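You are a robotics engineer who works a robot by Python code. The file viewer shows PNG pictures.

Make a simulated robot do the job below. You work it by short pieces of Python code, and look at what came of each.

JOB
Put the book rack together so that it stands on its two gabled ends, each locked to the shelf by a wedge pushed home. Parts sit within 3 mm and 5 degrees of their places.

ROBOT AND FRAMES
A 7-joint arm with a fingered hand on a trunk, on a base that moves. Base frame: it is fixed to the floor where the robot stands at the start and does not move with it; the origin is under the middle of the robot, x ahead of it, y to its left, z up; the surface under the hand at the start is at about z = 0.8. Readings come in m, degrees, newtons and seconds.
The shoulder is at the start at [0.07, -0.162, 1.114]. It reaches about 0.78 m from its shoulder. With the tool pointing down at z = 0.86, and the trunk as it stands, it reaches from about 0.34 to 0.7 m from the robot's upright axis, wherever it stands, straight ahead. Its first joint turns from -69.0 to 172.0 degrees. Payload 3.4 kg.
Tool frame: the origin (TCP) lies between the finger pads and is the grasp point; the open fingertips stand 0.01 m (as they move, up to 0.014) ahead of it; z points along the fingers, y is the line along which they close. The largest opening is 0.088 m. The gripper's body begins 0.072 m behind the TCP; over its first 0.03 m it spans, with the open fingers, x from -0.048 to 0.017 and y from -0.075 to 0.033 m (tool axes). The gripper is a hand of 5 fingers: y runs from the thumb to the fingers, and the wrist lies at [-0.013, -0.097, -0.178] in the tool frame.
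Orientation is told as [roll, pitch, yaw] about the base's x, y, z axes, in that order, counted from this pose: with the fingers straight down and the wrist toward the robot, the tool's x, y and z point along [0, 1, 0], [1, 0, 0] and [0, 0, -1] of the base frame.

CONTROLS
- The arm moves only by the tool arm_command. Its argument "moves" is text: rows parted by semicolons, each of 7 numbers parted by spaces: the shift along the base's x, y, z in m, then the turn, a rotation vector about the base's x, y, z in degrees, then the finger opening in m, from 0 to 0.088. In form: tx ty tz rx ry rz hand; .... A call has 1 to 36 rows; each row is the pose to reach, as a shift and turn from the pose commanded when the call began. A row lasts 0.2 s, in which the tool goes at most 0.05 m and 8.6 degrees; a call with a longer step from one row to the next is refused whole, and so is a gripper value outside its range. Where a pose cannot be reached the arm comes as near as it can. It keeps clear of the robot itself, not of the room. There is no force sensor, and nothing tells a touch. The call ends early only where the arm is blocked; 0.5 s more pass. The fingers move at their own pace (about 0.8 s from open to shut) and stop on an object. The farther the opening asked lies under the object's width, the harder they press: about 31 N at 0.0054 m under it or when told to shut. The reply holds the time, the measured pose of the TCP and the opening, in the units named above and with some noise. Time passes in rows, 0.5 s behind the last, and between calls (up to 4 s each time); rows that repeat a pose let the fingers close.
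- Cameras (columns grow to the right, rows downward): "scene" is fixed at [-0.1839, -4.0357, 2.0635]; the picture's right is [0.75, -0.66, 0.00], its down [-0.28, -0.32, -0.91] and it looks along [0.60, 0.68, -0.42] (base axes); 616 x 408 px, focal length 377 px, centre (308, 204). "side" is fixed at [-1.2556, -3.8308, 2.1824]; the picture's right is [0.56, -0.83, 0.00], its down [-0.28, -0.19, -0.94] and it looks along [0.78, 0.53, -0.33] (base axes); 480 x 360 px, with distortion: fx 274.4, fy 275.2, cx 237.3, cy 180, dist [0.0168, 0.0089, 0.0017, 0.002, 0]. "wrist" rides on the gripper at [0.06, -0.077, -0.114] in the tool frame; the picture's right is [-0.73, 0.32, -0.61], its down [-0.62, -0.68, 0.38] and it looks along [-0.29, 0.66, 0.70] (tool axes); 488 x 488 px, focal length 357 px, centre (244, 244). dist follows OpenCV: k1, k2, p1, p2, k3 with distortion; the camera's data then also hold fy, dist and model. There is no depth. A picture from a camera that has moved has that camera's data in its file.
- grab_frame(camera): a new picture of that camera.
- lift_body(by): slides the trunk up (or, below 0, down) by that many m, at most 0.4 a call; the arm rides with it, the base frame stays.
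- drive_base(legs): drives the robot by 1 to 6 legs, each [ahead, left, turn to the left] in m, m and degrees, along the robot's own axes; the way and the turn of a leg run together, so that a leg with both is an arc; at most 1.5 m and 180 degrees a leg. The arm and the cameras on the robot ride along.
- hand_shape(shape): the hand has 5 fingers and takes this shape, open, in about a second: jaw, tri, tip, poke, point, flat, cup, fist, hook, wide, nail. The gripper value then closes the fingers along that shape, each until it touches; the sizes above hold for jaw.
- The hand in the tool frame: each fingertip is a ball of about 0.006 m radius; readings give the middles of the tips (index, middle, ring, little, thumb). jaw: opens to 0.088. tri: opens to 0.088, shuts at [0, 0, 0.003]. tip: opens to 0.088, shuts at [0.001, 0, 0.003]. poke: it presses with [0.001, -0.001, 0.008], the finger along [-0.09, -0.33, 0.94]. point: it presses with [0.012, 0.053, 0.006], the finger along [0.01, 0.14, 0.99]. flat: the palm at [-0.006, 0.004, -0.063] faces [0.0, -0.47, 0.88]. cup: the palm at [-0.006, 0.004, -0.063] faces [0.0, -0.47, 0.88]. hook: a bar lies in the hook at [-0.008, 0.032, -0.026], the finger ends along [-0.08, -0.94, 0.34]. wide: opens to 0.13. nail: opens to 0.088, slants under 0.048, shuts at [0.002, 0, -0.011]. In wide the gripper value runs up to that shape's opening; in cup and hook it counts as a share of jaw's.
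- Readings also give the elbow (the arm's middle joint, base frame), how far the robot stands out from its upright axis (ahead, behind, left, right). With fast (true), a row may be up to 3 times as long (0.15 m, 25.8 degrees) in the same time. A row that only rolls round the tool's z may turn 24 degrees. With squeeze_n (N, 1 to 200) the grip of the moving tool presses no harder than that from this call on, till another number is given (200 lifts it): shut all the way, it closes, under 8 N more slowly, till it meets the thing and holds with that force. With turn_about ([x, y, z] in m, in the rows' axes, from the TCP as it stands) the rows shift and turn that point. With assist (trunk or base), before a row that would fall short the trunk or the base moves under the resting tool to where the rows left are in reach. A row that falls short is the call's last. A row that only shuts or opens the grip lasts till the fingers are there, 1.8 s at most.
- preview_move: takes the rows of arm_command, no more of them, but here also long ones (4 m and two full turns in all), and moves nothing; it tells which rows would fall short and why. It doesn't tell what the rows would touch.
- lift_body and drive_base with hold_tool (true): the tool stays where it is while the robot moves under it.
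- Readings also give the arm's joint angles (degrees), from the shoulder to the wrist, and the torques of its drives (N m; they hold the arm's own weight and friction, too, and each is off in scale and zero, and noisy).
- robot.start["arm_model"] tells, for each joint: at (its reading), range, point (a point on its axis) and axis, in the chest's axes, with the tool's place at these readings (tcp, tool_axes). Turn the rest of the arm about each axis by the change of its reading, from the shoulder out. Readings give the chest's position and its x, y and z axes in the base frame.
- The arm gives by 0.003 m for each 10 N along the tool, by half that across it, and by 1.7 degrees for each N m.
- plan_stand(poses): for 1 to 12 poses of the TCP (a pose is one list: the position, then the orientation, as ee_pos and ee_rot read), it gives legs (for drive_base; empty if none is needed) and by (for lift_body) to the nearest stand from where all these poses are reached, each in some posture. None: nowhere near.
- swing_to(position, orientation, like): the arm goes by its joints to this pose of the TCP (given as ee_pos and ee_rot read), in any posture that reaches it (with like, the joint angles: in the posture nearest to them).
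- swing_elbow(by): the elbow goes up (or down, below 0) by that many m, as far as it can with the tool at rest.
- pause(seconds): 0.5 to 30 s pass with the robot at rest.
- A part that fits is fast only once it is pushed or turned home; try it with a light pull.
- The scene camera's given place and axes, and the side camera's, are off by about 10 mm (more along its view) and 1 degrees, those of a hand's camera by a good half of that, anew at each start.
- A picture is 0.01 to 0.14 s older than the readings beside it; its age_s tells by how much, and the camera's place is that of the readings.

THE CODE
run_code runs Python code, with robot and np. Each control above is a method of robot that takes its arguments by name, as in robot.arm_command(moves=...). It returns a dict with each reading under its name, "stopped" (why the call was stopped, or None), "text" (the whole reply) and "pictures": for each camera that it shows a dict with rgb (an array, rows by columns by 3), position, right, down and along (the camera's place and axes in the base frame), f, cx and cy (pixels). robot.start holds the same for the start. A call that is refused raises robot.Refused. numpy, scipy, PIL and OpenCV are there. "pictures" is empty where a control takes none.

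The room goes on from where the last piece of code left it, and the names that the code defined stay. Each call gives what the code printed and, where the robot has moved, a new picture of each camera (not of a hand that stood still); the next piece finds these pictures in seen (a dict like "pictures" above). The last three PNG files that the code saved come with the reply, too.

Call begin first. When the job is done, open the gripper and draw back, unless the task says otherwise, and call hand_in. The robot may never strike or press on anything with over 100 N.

Request:
begin()

```text
The code runs in /workdir/runs/start0.
time: 0.0
ee_pos: [0.4078, -0.2049, 1.0841]
ee_rot: [0.1, 0.0, -0.1]
width: 0.0877
shape: jaw
fingertips: [[0.0051, 0.0487, 0.0023], [-0.0088, 0.0494, 0.0035], [-0.0226, 0.0492, -0.0003], [-0.0362, 0.0482, -0.0166], [-0.0002, -0.0494, 0.0008]]
joint angles: [137.1, 66.8, -108.2, 131.7, 87.0, -80.8, 64.6]
joint torques: [7.5, -5.35, 4.49, -2.35, -0.47, 0.19, 0.0]
elbow: [0.1791, -0.4355, 1.216]
trunk travel left (down, up): [-0.6, 0.34]
robot x, y, heading: [0.0006, 0.0005, 0.3]
stands out: [0.472, 0.261, 0.261, 0.503]
chest position: [0.0004, -0.0029, 1.1149]
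chest axes: [[1.0, 0.0, -0.0003], [0.0, 1.0, 0.002], [0.0003, -0.002, 1.0]]
at 0 s; pictures: scene, wrist, side
```

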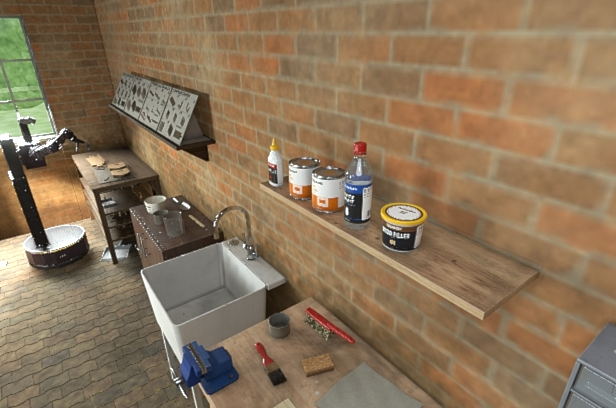

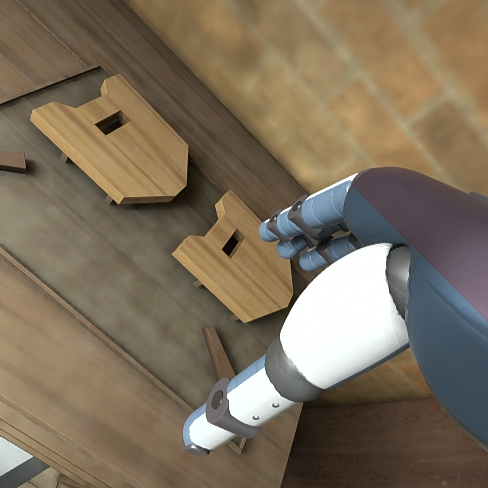

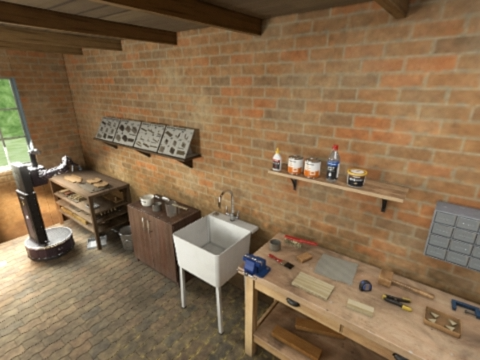

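```python
import numpy as np, cv2, pprint
from PIL import Image
s=robot.start
for k,v in s.items():
    if k not in ('pictures','text'): print(k, v)
for c,p in s['pictures'].items():
    print(c,{k:v for k,v in p.items() if k!='rgb'})
im=s['pictures']['scene']['rgb']
Image.fromarray(im[100:280,0:200]).resize((1000,900),Image.BICUBIC).save('a.png')
im=s['pictures']['side']['rgb']
Image.fromarray(im[130:270,0:160]).resize((960,840),Image.BICUBIC).save('b.png')
Image.fromarray(s['pictures']['wrist']['rgb']).resize((976,976),Image.BICUBIC).save('c.png')
```

```text
stopped None
time 0.0
ee_pos [0.4078, -0.2049, 1.0841]
ee_rot [0.1, 0.0, -0.1]
width 0.0877
shape jaw
fingertips [[0.0051, 0.0487, 0.0023], [-0.0088, 0.0494, 0.0035], [-0.0226, 0.0492, -0.0003], [-0.0362, 0.0482, -0.0166], [-0.0002, -0.0494, 0.0008]]
joint angles [137.1, 66.8, -108.2, 131.7, 87.0, -80.8, 64.6]
joint torques [7.5, -5.35, 4.49, -2.35, -0.47, 0.19, 0.0]
elbow [0.1791, -0.4355, 1.216]
trunk travel left (down, up) [-0.6, 0.34]
robot x, y, heading [0.0006, 0.0005, 0.3]
stands out [0.472, 0.261, 0.261, 0.503]
chest position [0.0004, -0.0029, 1.1149]
chest axes [[1.0, 0.0, -0.0003], [0.0, 1.0, 0.002], [0.0003, -0.002, 1.0]]
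arm_model {'at': [137.07, 66.77, -108.16, 131.74, 87.02, -80.81, 64.59], 'range': [[-66.0, 170.0], [-23.0, 147.0], [-147.0, 147.0], [2.0, 144.0], [-164.0, 164.0], [-81.0, 81.0], [-172.0, 172.0]], 'point': [[0.0697, -0.0929, 0.0002], [0.0697, -0.1595, 0.0003], [0.0946, -0.2446, 0.0273], [0.1761, -0.4325, 0.1023], [0.2338, -0.3704, 0.127], [0.3111, -0.2121, 0.1491], [0.3442, -0.2123, 0.1052]], 'axis': [[0.0, -1.0, 0.002], [0.7323, -0.0013, -0.6809], [0.2686, -0.9184, 0.2907], [-0.5008, 0.1246, 0.8565], [0.4352, 0.8917, 0.1247], [0.7212, -0.4281, 0.5446], [0.6016, -0.0028, -0.7988]], 'slides': [False, False, False, False, False, False, False], 'tcp': [0.4079, -0.2001, -0.0287], 'tool_axes': [[0.0009, 1.0, -0.0029], [1.0, -0.0009, -0.0003], [-0.0003, -0.0029, -1.0]]}
scene {'position': array([-0.1839, -4.0357,  2.0635]), 'right': array([ 0.7539, -0.657 ,  0.    ]), 'down': array([-0.2771, -0.318 , -0.9067]), 'along': array([ 0.5957,  0.6836, -0.4217]), 'f': 376.8, 'cx': 308.0, 'cy': 204.0, 'age_s': 0.019}
wrist {'position': array([ 0.3314, -0.1443,  1.197 ]), 'right': array([ 0.3212, -0.7278,  0.6059]), 'down': array([-0.6834, -0.6211, -0.3837]), 'along': array([ 0.6554, -0.2908, -0.697 ]), 'f': 357.0, 'cx': 244.0, 'cy': 244.0, 'age_s': 0.017}
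side {'position': array([-1.2556, -3.8308,  2.1824]), 'right': array([ 0.5619, -0.8272,  0.    ]), 'down': array([-0.2754, -0.187 , -0.943 ]), 'along': array([ 0.7801,  0.5298, -0.3329]), 'f': 274.4, 'cx': 237.3, 'cy': 180.0, 'fy': 275.2, 'dist': array([0.0168, 0.0089, 0.0017, 0.002 , 0.    ]), 'model': 'radial', 'age_s': 0.018}
at 0 s; pictures: a.png, b.png, c.png
```

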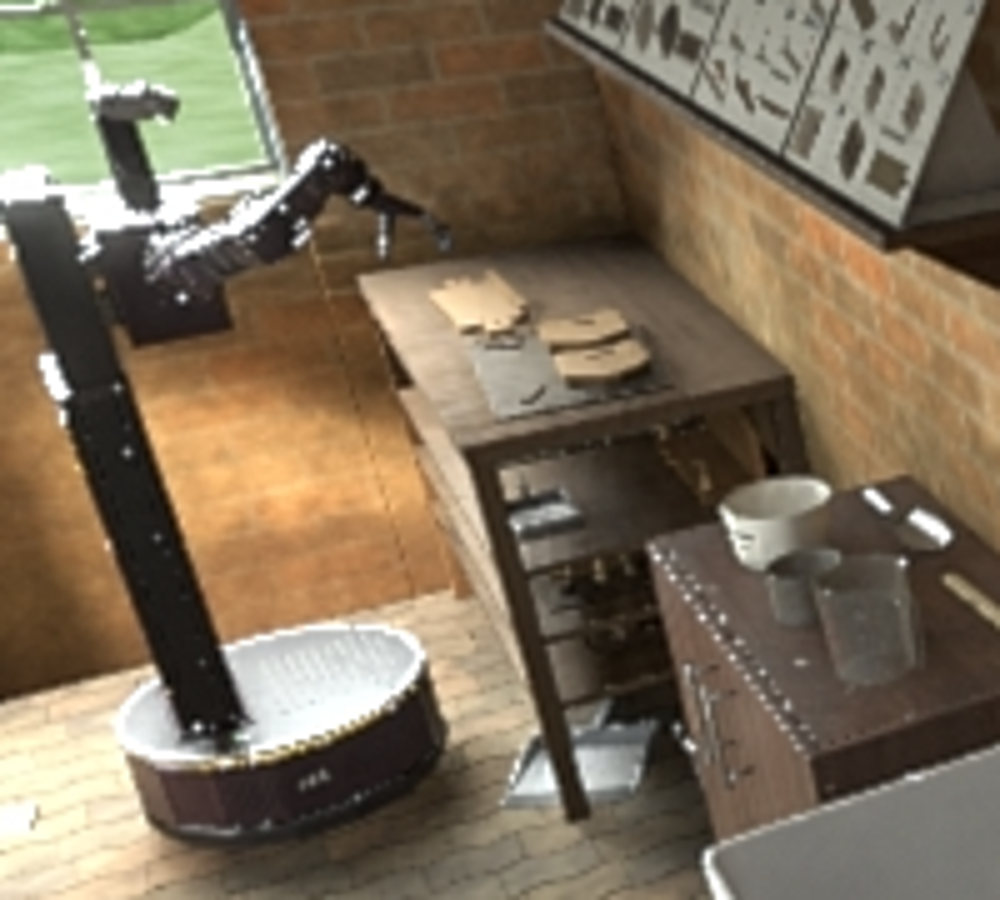

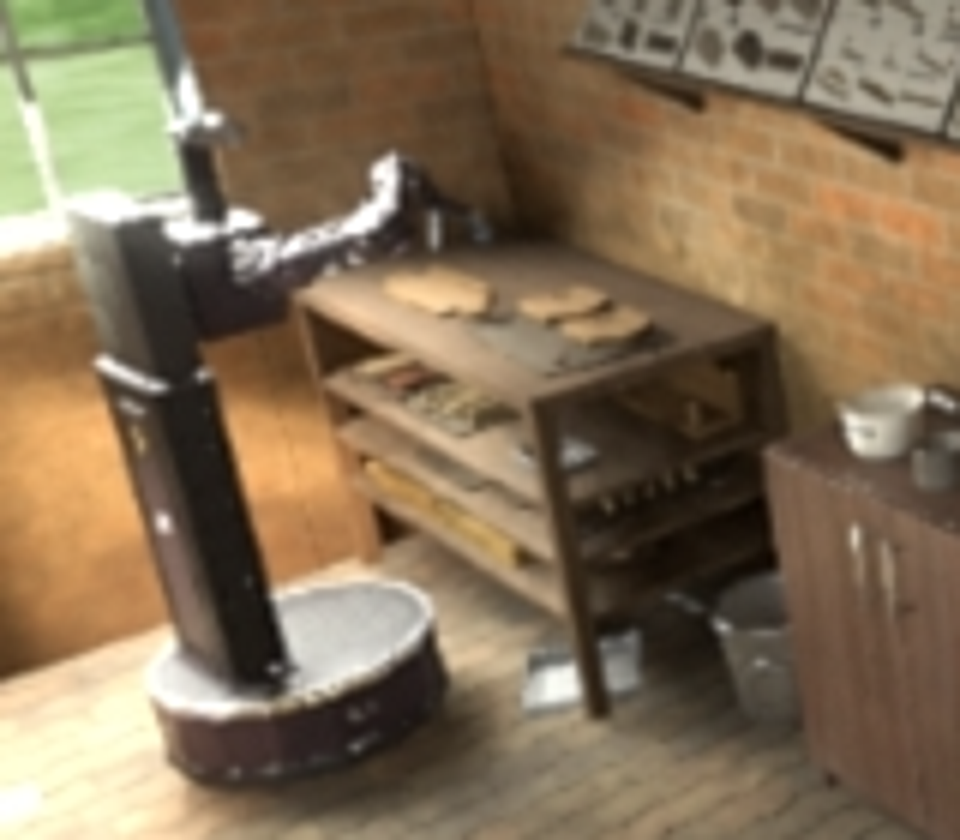

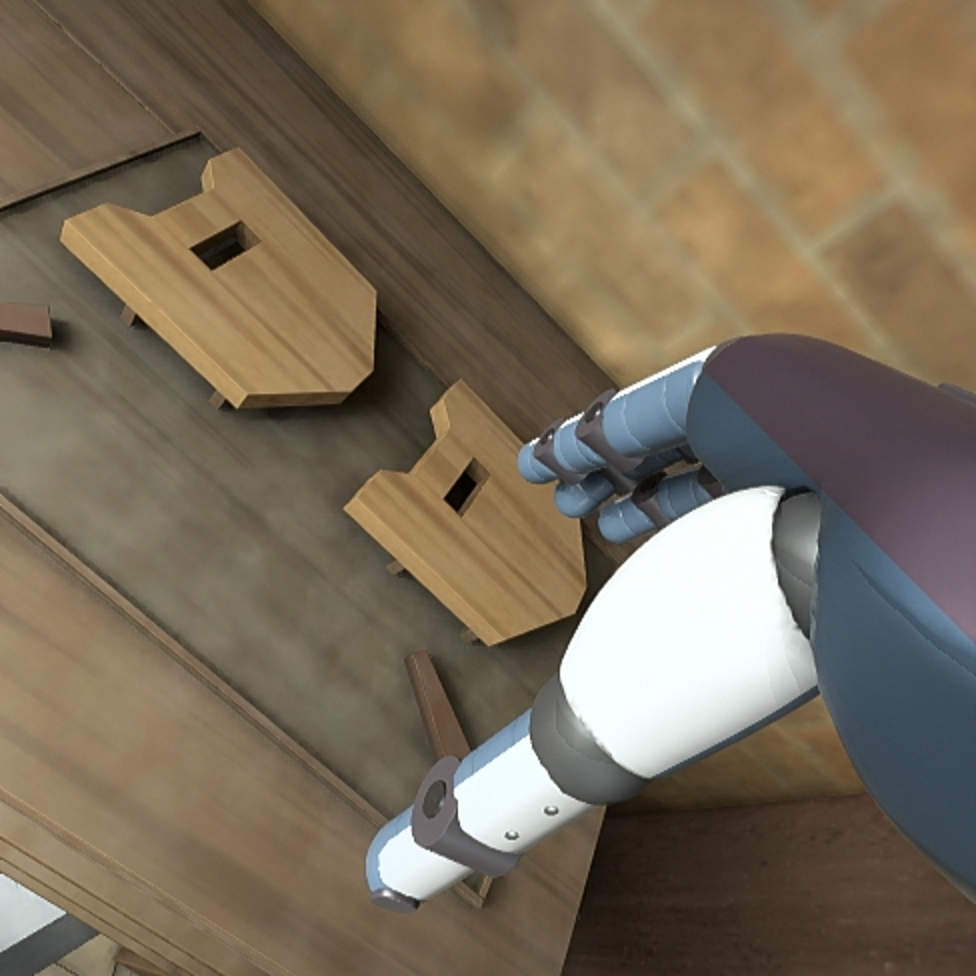

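```python
from scipy.spatial.transform import Rotation as Rot
import pickle, os
R0=np.array([[0,1,0],[1,0,0],[0,0,-1.]]).T
def RR(rpy): return Rot.from_euler('xyz',rpy,degrees=True).as_matrix()@R0
def RPY(R): return Rot.from_matrix(R@R0.T).as_euler('xyz',degrees=True)
def rv(v): return Rot.from_rotvec(np.radians(v)).as_matrix()
class S: pass
st=S(); st.last=robot.start; st.p=np.array(robot.start['ee_pos']); st.R=RR(robot.start['ee_rot']); st.w=0.088
shots=[]
def upd(r,sync=False):
    st.last=r
    if sync:
        st.p=np.array(r['ee_pos']); st.R=RR(r['ee_rot'])
    return r
def show(r=None):
    r=r or st.last
    print('t',r['time'],'pos',r['ee_pos'],'rot',r['ee_rot'],'w',r['width'],'stopped',r['stopped'])
    print('  J',r['joint angles'],'T',r['joint torques'],'cmd',st.p.round(4),RPY(st.R).round(1))
def rows_to(p,R,w,step=0.04,astep=7.5,p0=None,Rs=None,nmin=1):
    p0=st.p if p0 is None else p0; Rs=st.R if Rs is None else Rs
    d=np.array(p)-p0; a=Rot.from_matrix(R@Rs.T).as_rotvec()
    n=max(nmin,int(np.ceil(np.linalg.norm(d)/step-1e-9)),int(np.ceil(np.degrees(np.linalg.norm(a))/astep-1e-9)))
    return [(p0+d*i/n, Rot.from_rotvec(a*i/n).as_matrix()@Rs, w) for i in range(1,n+1)]
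def fmt(rows):
    return '; '.join(' '.join('%.5f'%x for x in list(p-st.p)+list(np.degrees(Rot.from_matrix(R@st.R.T).as_rotvec()))+[w]) for p,R,w in rows)
def run(rows,**kw):
    while rows:
        ch,rows=rows[:36],rows[36:]
        r=robot.arm_command(moves=fmt(ch),**kw)
        st.p,st.R,st.w=ch[-1]; st.last=r
        if r['stopped']:
            print('STOPPED',r['text']); upd(r,True); return r
    return r
def go(p=None,R=None,w=None,step=0.04,astep=7.5,hold=0,**kw):
    p=st.p if p is None else np.array(p,float); R=st.R if R is None else (RR(R) if np.ndim(R)==1 else R); w=st.w if w is None else w
    rows=rows_to(p,R,w,step,astep)
    return run(rows+[rows[-1]]*hold,**kw)
def prev(p,R):
    R=RR(R) if np.ndim(R)==1 else R
    return robot.preview_move(moves=fmt([(np.array(p,float),R,st.w)]))['text']
def snap(name=None):
    r=robot.grab_frame(camera='wrist'); pic=r['pictures']['wrist']; pic=dict(pic)
    pic['r']={k:v for k,v in r.items() if k not in('pictures',)}
    pic['last']={k:v for k,v in st.last.items() if k not in('pictures',)}
    shots.append(pic)
    if name: Image.fromarray(pic['rgb']).resize((976,976),Image.BICUBIC).save(name)
    print('shot',len(shots)-1)
    return pic
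p=snap(); print(p['r'])
r=go([0.41,0.05,1.084]); print(r['text']); print(r['pictures'].keys())
p=snap('a.png')
```

```text
shot 0
{'stopped': None, 'text': 'taken', 'taken': ''}
time: 1.9
ee_pos: [0.411, 0.0526, 1.0828]
ee_rot: [0.0, 0.1, -0.1]
width: 0.0877
shape: jaw
fingertips: [[0.0051, 0.0487, 0.0023], [-0.0088, 0.0494, 0.0035], [-0.0226, 0.0492, -0.0003], [-0.0362, 0.0482, -0.0166], [-0.0002, -0.0494, 0.0008]]
joint angles: [141.4, 12.6, -111.2, 116.8, 95.2, -68.0, 100.6]
joint torques: [9.4, 2.33, 3.22, -3.33, -0.51, -0.04, 0.03]
elbow: [0.2691, -0.2029, 1.3472]
joints allow a turn about the tool's z of: [60.0, -140.0]
trunk travel left (down, up): [-0.6, 0.34]
robot x, y, heading: [0.0006, 0.0005, 0.3]
stands out: [0.476, 0.261, 0.261, 0.27]
chest position: [0.001, -0.0007, 1.1148]
chest axes: [[1.0, 0.0, -0.0006], [0.0, 1.0, 0.0007], [0.0006, -0.0007, 1.0]]
dict_keys([])
shot 1
at 2 s; pictures: scene, wrist, side, a.png
```

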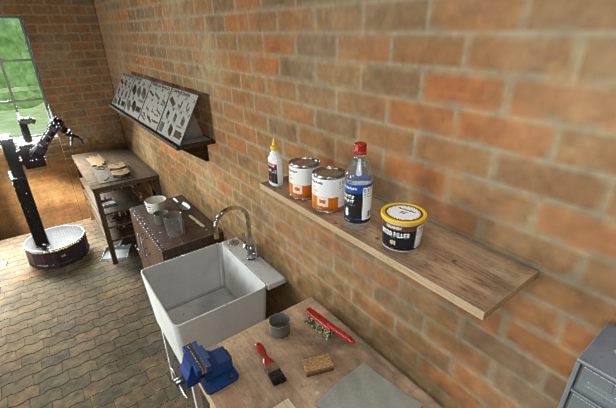

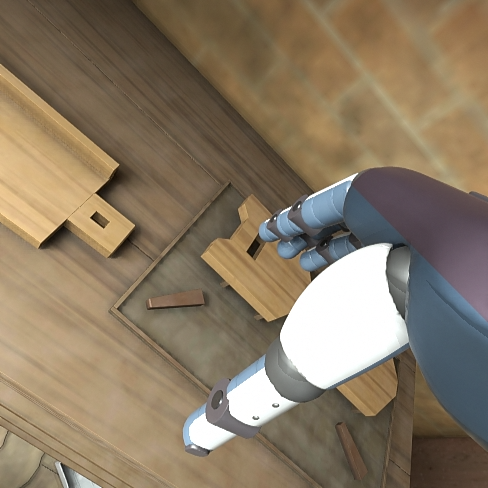

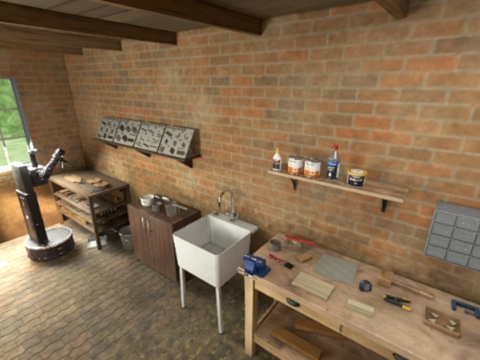

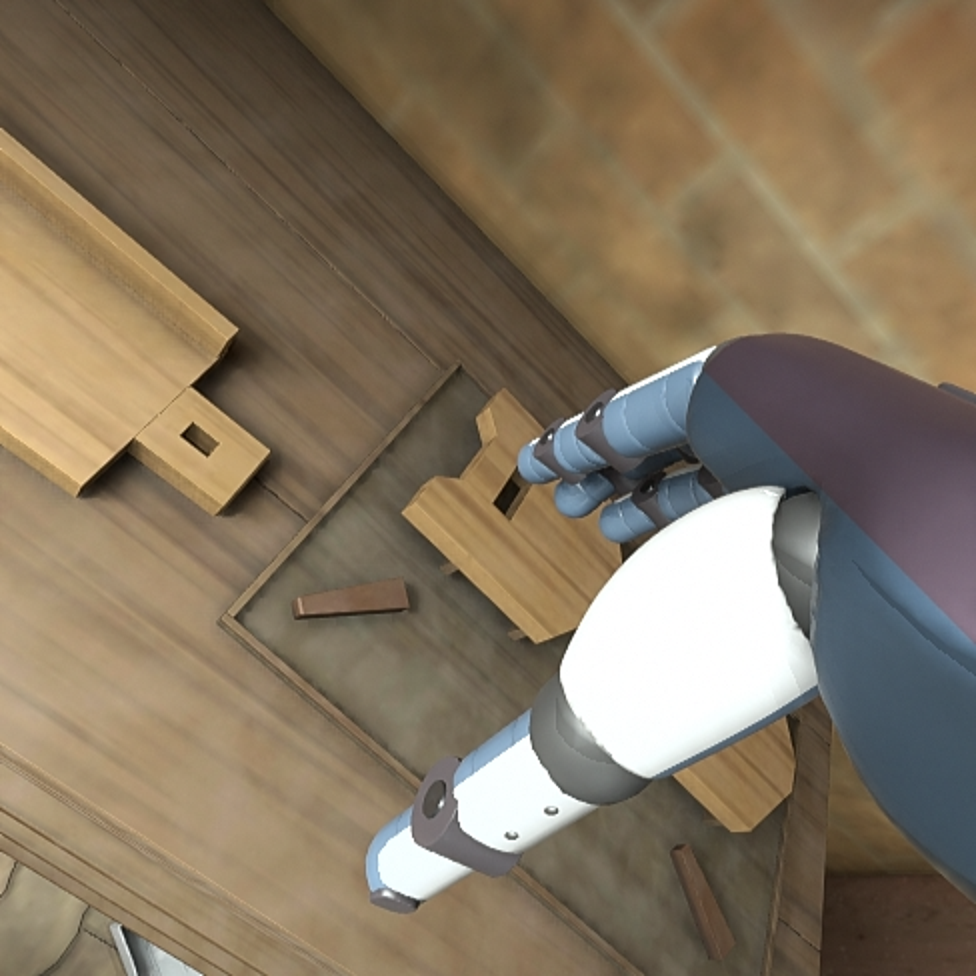

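```python
print(prev([0.41,0.3,1.084],[0,0,0]))
print(prev([0.41,0.25,1.084],[0,0,30]))
r=go([0.42,0.22,1.084],[0,0,25]); show()
p=snap('a.png')
```

```text
would fall short: row 1 (row 1: the arm would meet the robot's body; short by 0.071 m and 0.0 degrees; no clear posture reaches the last pose from here; it does with the base 0.0 m ahead and 0.1 to the left; it does with the tool turned by [21.0, 21.0, 0.0] degrees about the base axes; with assist the robot looks for a place from which the rows are in reach)
fingertips at the last pose, as now bent (base frame): [[0.459, 0.307, 1.082], [0.46, 0.293, 1.081], [0.46, 0.279, 1.084], [0.458, 0.266, 1.1], [0.36, 0.302, 1.083]]
every row is in reach
fingertips at the last pose, as now bent (base frame): [[0.45, 0.281, 1.082], [0.458, 0.269, 1.081], [0.465, 0.257, 1.084], [0.47, 0.245, 1.1], [0.367, 0.227, 1.083]]
t 3.4 pos [0.4233, 0.2236, 1.084] rot [-0.1, 0.2, 25.2] w 0.0877 stopped None
  J [125.5, -8.3, -97.0, 87.0, 90.3, -68.3, 74.7] T [10.85, 4.99, 4.31, -2.73, -0.54, 0.2, 0.01] cmd [0.42  0.22  1.084] [ 0.  0. 25.]
shot 2
at 3 s; pictures: scene, wrist, side, a.png
```

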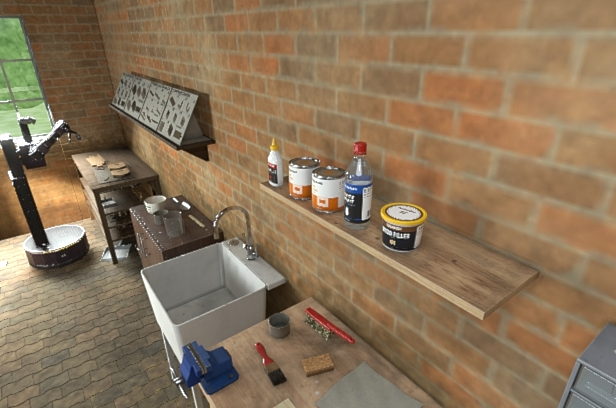

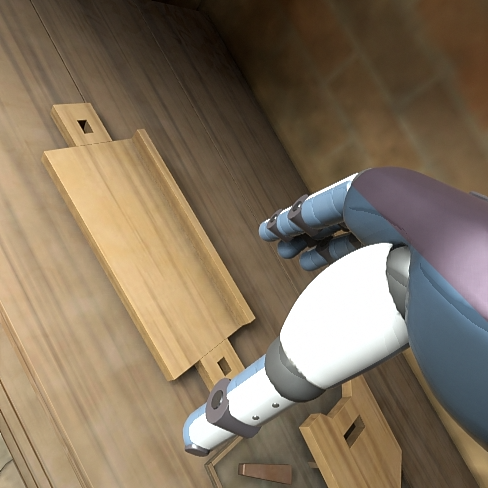

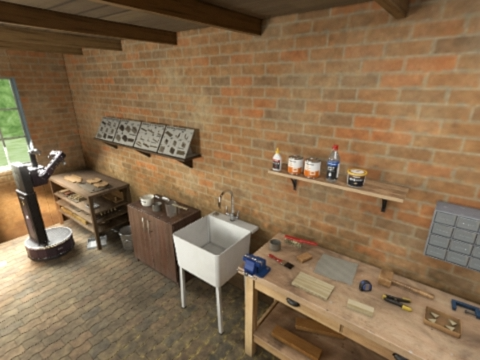

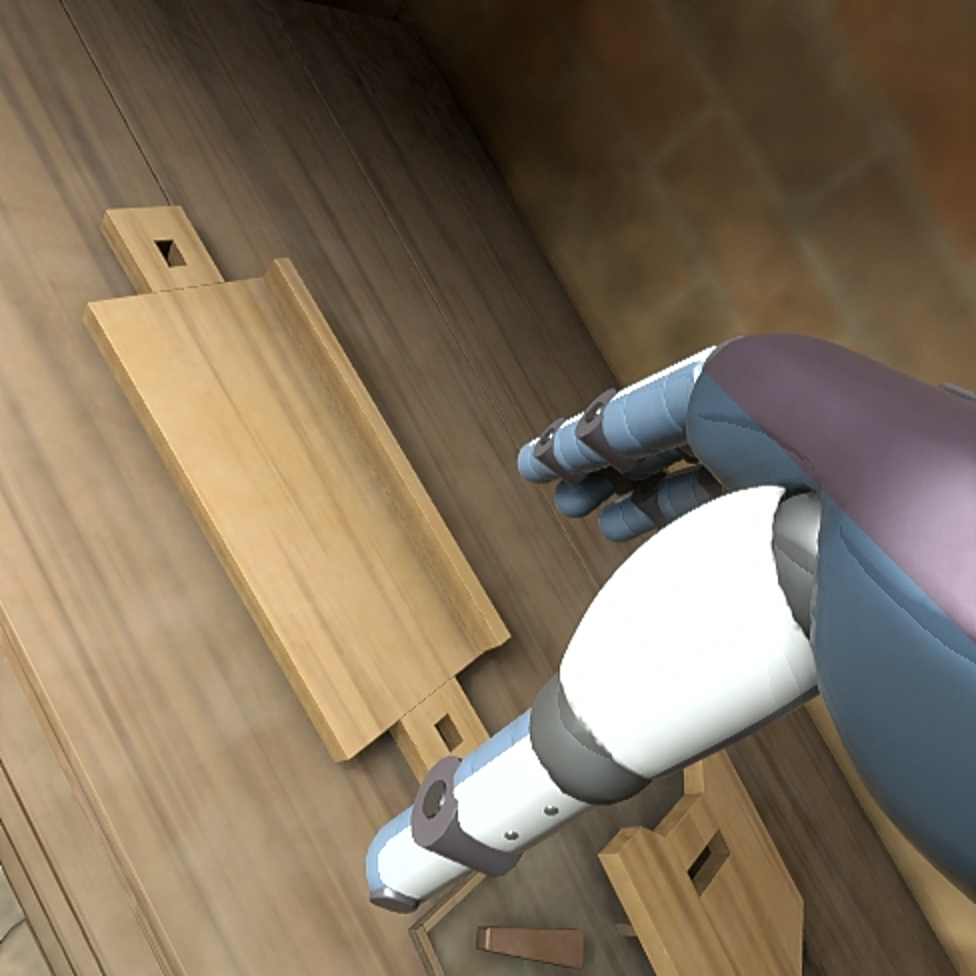

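```python
from PIL import ImageDraw
def cam(pic):
    C=np.array(pic['position'],float); M=np.array([pic['right'],pic['down'],pic['along']],float).T
    return C,M,pic['f']
def proj(pic,P):
    C,M,f=cam(pic); q=(np.atleast_2d(P)-C)@M
    return np.c_[pic['cx']+f*q[:,0]/q[:,2],pic['cy']+f*q[:,1]/q[:,2]]
def ray(pic,uv):
    C,M,f=cam(pic); d=M@np.array([(uv[0]-pic['cx'])/f,(uv[1]-pic['cy'])/f,1]); return C,d/np.linalg.norm(d)
def onz(pic,uv,z):
    C,d=ray(pic,uv); return C+d*(z-C[2])/d[2]
def tri(obs):
    A=np.zeros((3,3));b=np.zeros(3)
    for pic,uv in obs:
        C,d=ray(pic,uv); Q=np.eye(3)-np.outer(d,d); A+=Q; b+=Q@C
    X=np.linalg.solve(A,b)
    return X,[ (proj(pic,X)[0]-uv).round(1) for pic,uv in obs]
def ortho(pic,z,xr,yr,res=0.001,grid=0.05,name=None):
    # up = +x, right = -y
    xs=np.arange(xr[1],xr[0],-res); ys=np.arange(yr[1],yr[0],-res)
    Y,X=np.meshgrid(ys,xs); P=np.c_[X.ravel(),Y.ravel(),np.full(X.size,z)]
    uv=proj(pic,P).astype(np.float32)-0.5
    im=cv2.remap(pic['rgb'],uv[:,0].reshape(X.shape),uv[:,1].reshape(X.shape),cv2.INTER_CUBIC)
    I=Image.fromarray(im); d=ImageDraw.Draw(I,'RGBA')
    if grid:
        for x in np.arange(np.ceil(xr[0]/grid)*grid,xr[1],grid):
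            v=(xr[1]-x)/res; d.line([(0,v),(I.width,v)],fill=(0,255,255,70)); d.text((2,v),'%.3f'%x,fill=(255,255,0,255))
        for y in np.arange(np.ceil(yr[0]/grid)*grid,yr[1],grid):
            u=(yr[1]-y)/res; d.line([(u,0),(u,I.height)],fill=(0,255,255,70)); d.text((u+2,2),'%.3f'%y,fill=(255,255,0,255))
    if name: I.save(name)
    return I
for i,n in zip(range(3),'abc'):
    ortho(shots[i],0.815,(0.3,0.95),(-0.6,0.6),name=n+'.png')
print(tri([(shots[0],(63/2,222/2)),(shots[1],(402/2,512/2)),(shots[2],(599/2,853/2))]))
print(tri([(shots[1],(238/2,331/2)),(shots[2],(510/2,637/2))]))
print(tri([(shots[1],(219/2,623/2)),(shots[2],(409/2,931/2))]))
```

```text
(array([0.62301381, 0.007475  , 0.82205671]), [array([-0.8,  2.1]), array([ 0.1, -3.3]), array([0.1, 2. ])])
(array([0.64835355, 0.1582411 , 0.82632914]), [array([ 1.1, -1.5]), array([-1.4,  1. ])])
(array([0.50311411, 0.05726835, 0.78595472]), [array([ 1. , -1.5]), array([-1.4,  1.4])])
at 3 s; pictures: a.png, b.png, c.png
```

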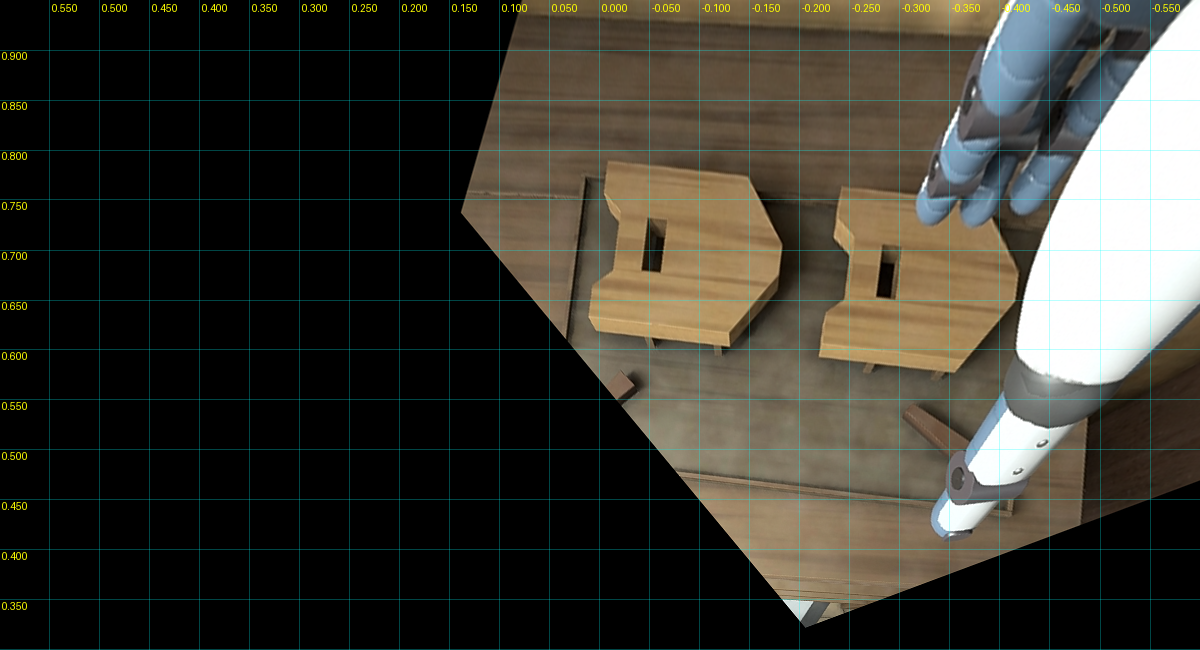

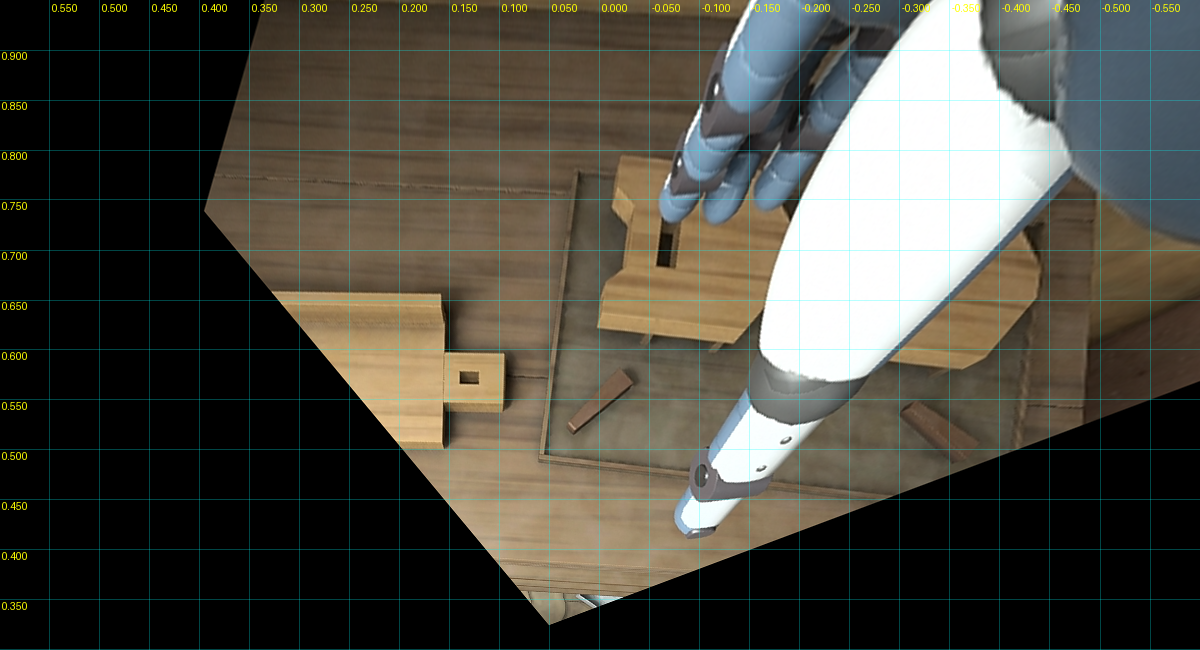

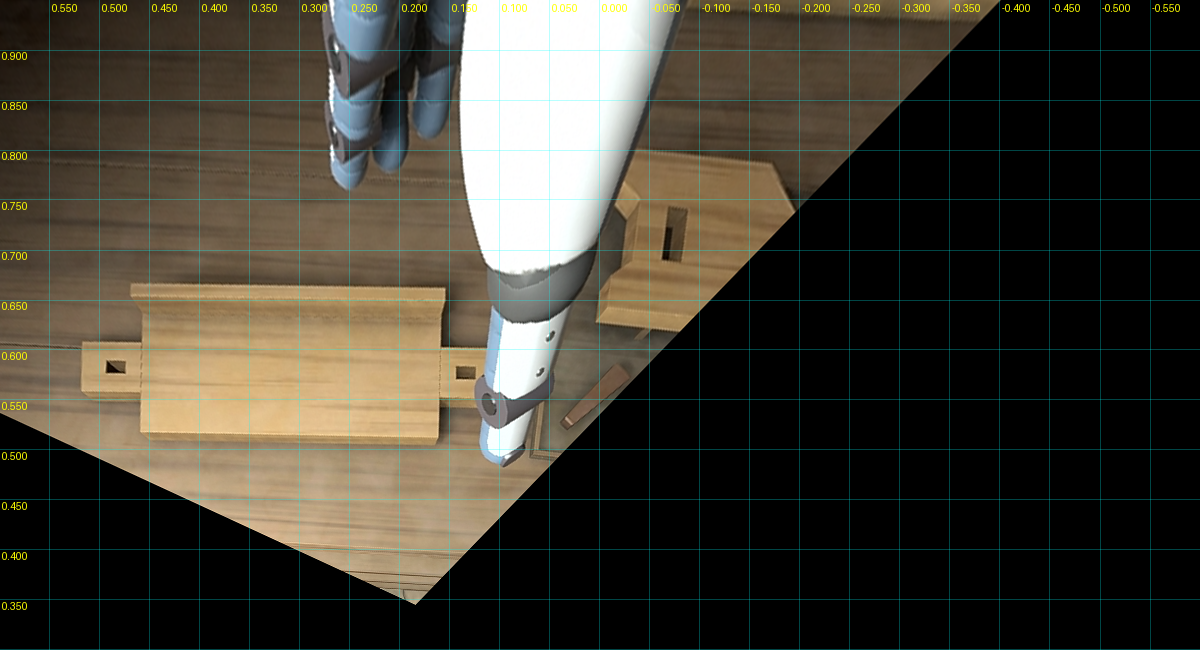

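```python
def view(p,rpy,name=None,**kw):
    t=prev(p,rpy)
    if not t.startswith('every'):
        print('SKIP',p,rpy,t[:400]); return None
    go(p,rpy,hold=2,**kw); show()
    return snap(name)
view([0.45,0.2,0.96],[0,0,25],'a.png')
view([0.42,0.1,0.90],[0,-15,45],'b.png')
view([0.58,0.03,0.93],[0,0,80],'c.png')
```

```text
t 5.5 pos [0.4516, 0.2004, 0.9601] rot [0.0, 0.1, 25.1] w 0.0877 stopped None
  J [102.7, -4.2, -98.0, 94.1, 65.2, -71.1, 80.7] T [13.6, 0.99, 5.6, -1.54, -0.46, -0.01, 0.02] cmd [0.45 0.2  0.96] [ 0.  0. 25.]
shot 3
t 7.2 pos [0.4205, 0.0992, 0.9003] rot [0.0, -15.1, 45.3] w 0.0877 stopped None
  J [92.2, 23.2, -107.2, 126.7, 28.0, -57.1, 82.3] T [12.95, -0.26, 5.46, -0.25, -0.48, 0.03, 0.03] cmd [0.42 0.1  0.9 ] [ -0. -15.  45.]
shot 4
t 9.3 pos [0.5826, 0.0303, 0.9298] rot [0.0, -0.1, 79.9] w 0.0877 stopped None
  J [95.3, 17.6, -102.2, 63.4, 124.7, -54.1, -44.9] T [16.69, 0.57, 4.69, -0.7, 0.17, 0.4, 0.05] cmd [0.58 0.03 0.93] [ 0.  0. 80.]
shot 5
at 9 s; pictures: scene, wrist, side, a.png, b.png, c.png
```

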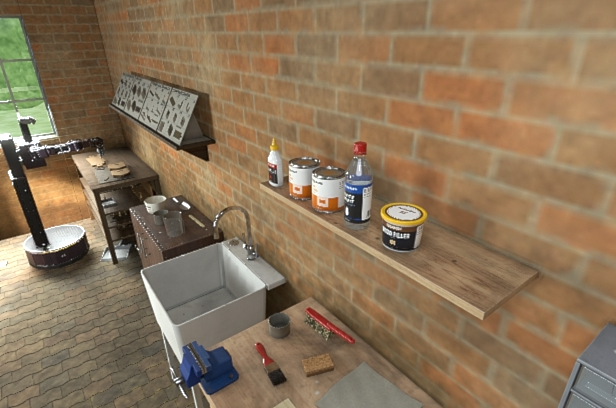

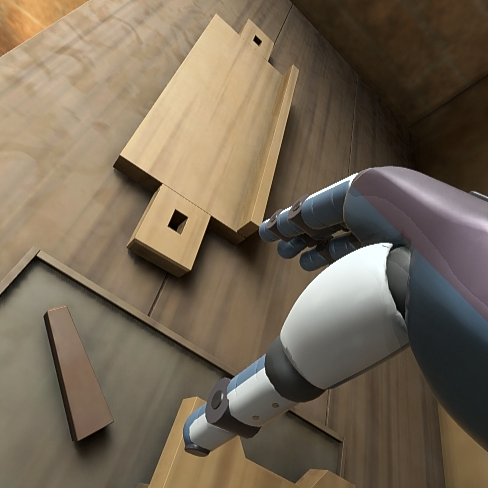

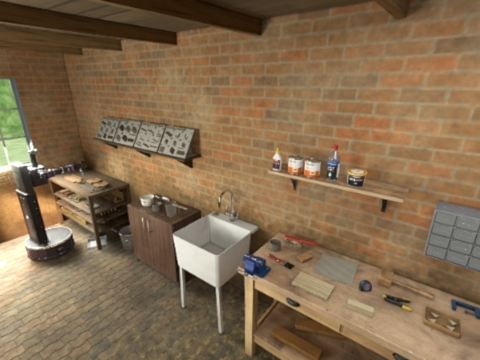

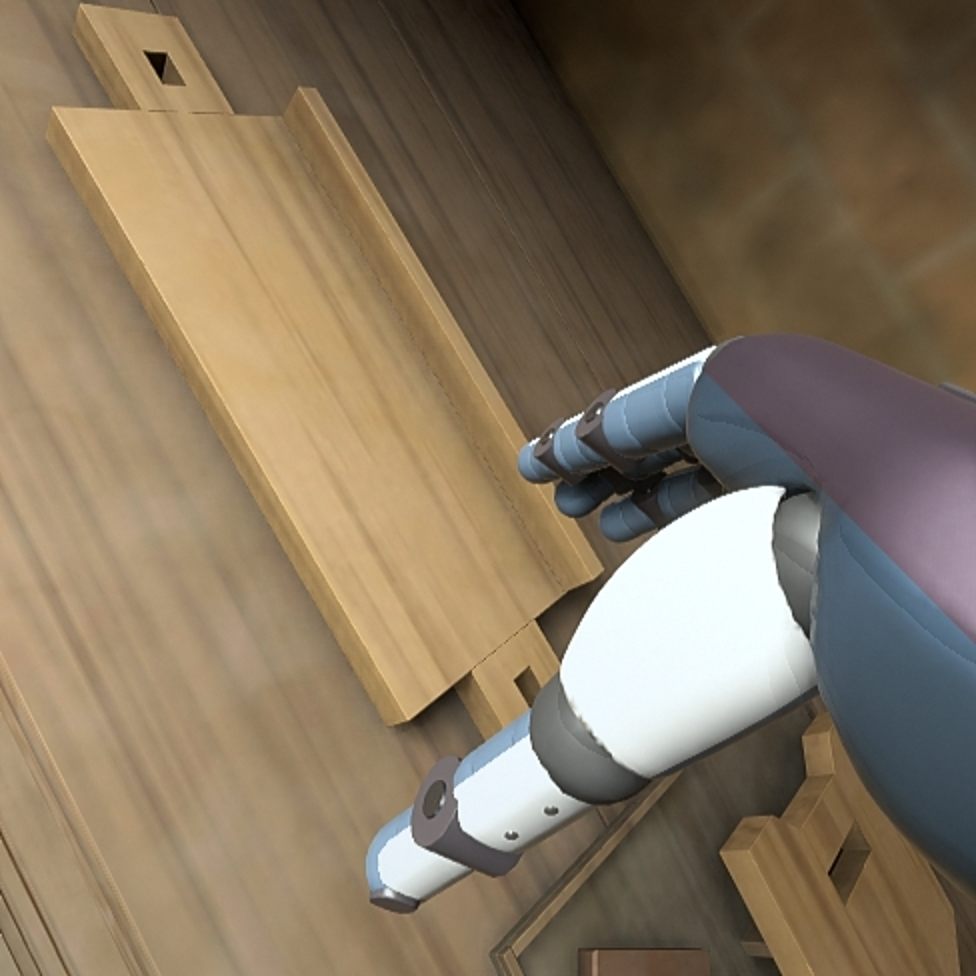

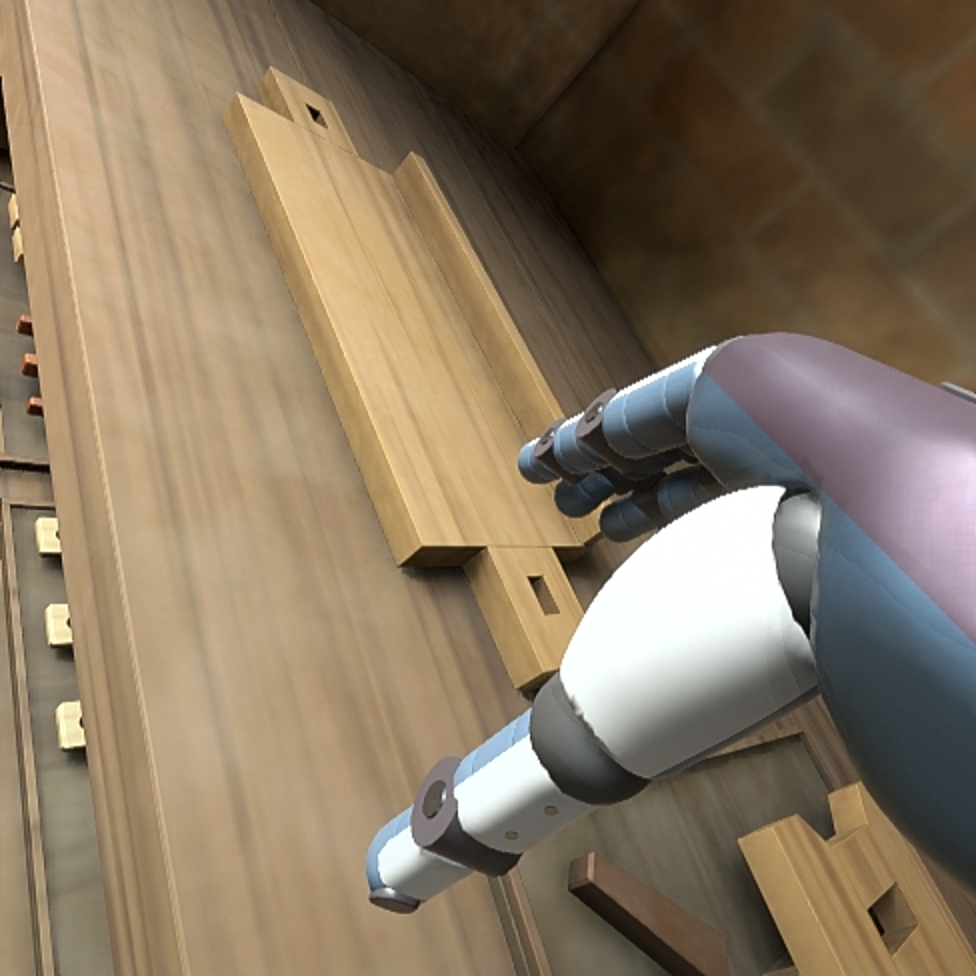

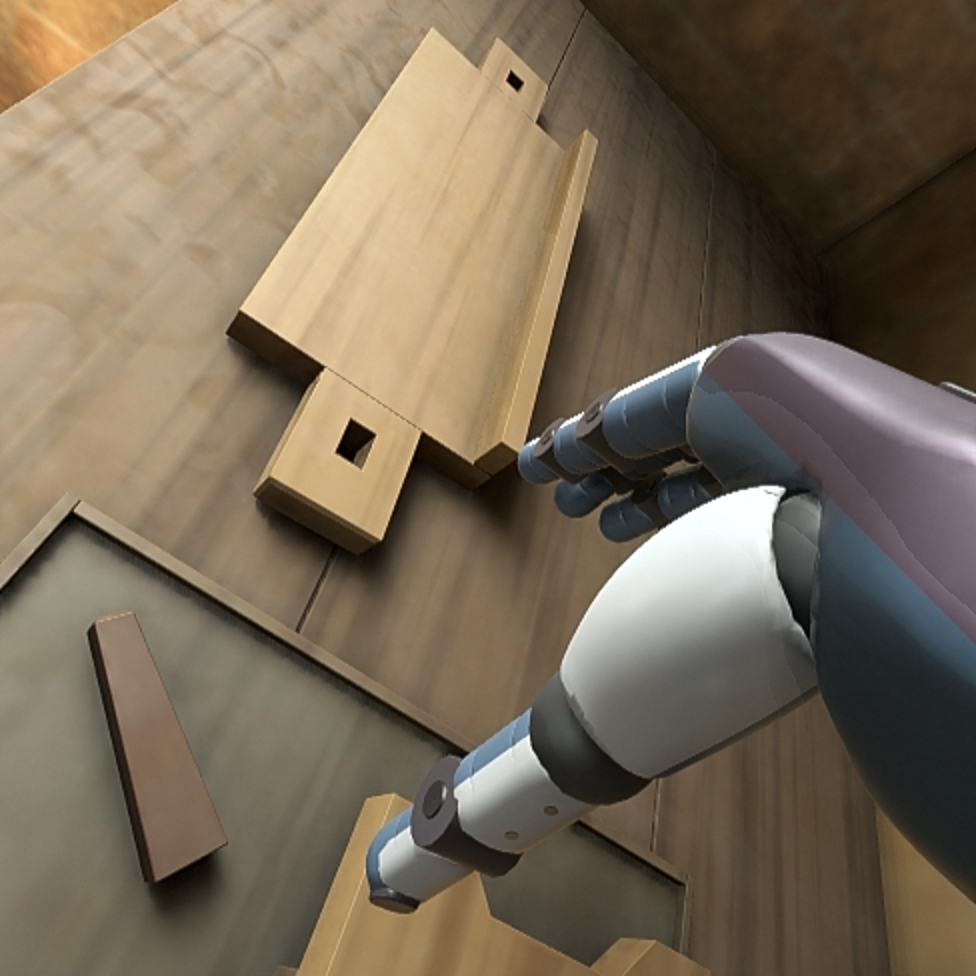

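```python
view([0.62,-0.12,0.95],[0,0,80],'a.png')
view([0.60,-0.32,0.95],[0,0,70],'b.png')
view([0.56,-0.14,0.94],[0,0,10],'c.png')
```

```text
t 10.7 pos [0.6227, -0.1187, 0.951] rot [-0.1, -0.1, 79.9] w 0.0877 stopped None
  J [95.0, 25.8, -99.2, 44.8, 131.9, -71.8, -67.5] T [16.98, -0.64, 3.94, -0.6, 0.32, 0.26, 0.05] cmd [ 0.62 -0.12  0.95] [ 0.  0. 80.]
shot 6
t 13.4 pos [0.6003, -0.3169, 0.9478] rot [0.2, -0.1, 69.9] w 0.0877 stopped None
  J [96.0, 38.8, -113.1, 29.6, 146.2, -80.3, -86.0] T [15.69, -0.14, 3.13, -1.42, 0.42, 0.09, 0.03] cmd [ 0.6  -0.32  0.95] [ 0.  0. 70.]
shot 7
t 16.0 pos [0.5593, -0.1355, 0.9397] rot [0.3, 0.2, 10.0] w 0.0877 stopped None
  J [113.5, 41.4, -124.8, 104.2, 67.6, -46.2, 65.1] T [13.33, -1.29, 5.22, -1.53, -0.32, 0.22, -0.04] cmd [ 0.56 -0.14  0.94] [ 0.  0. 10.]
shot 8
at 16 s; pictures: scene, wrist, side, a.png, b.png, c.png
```

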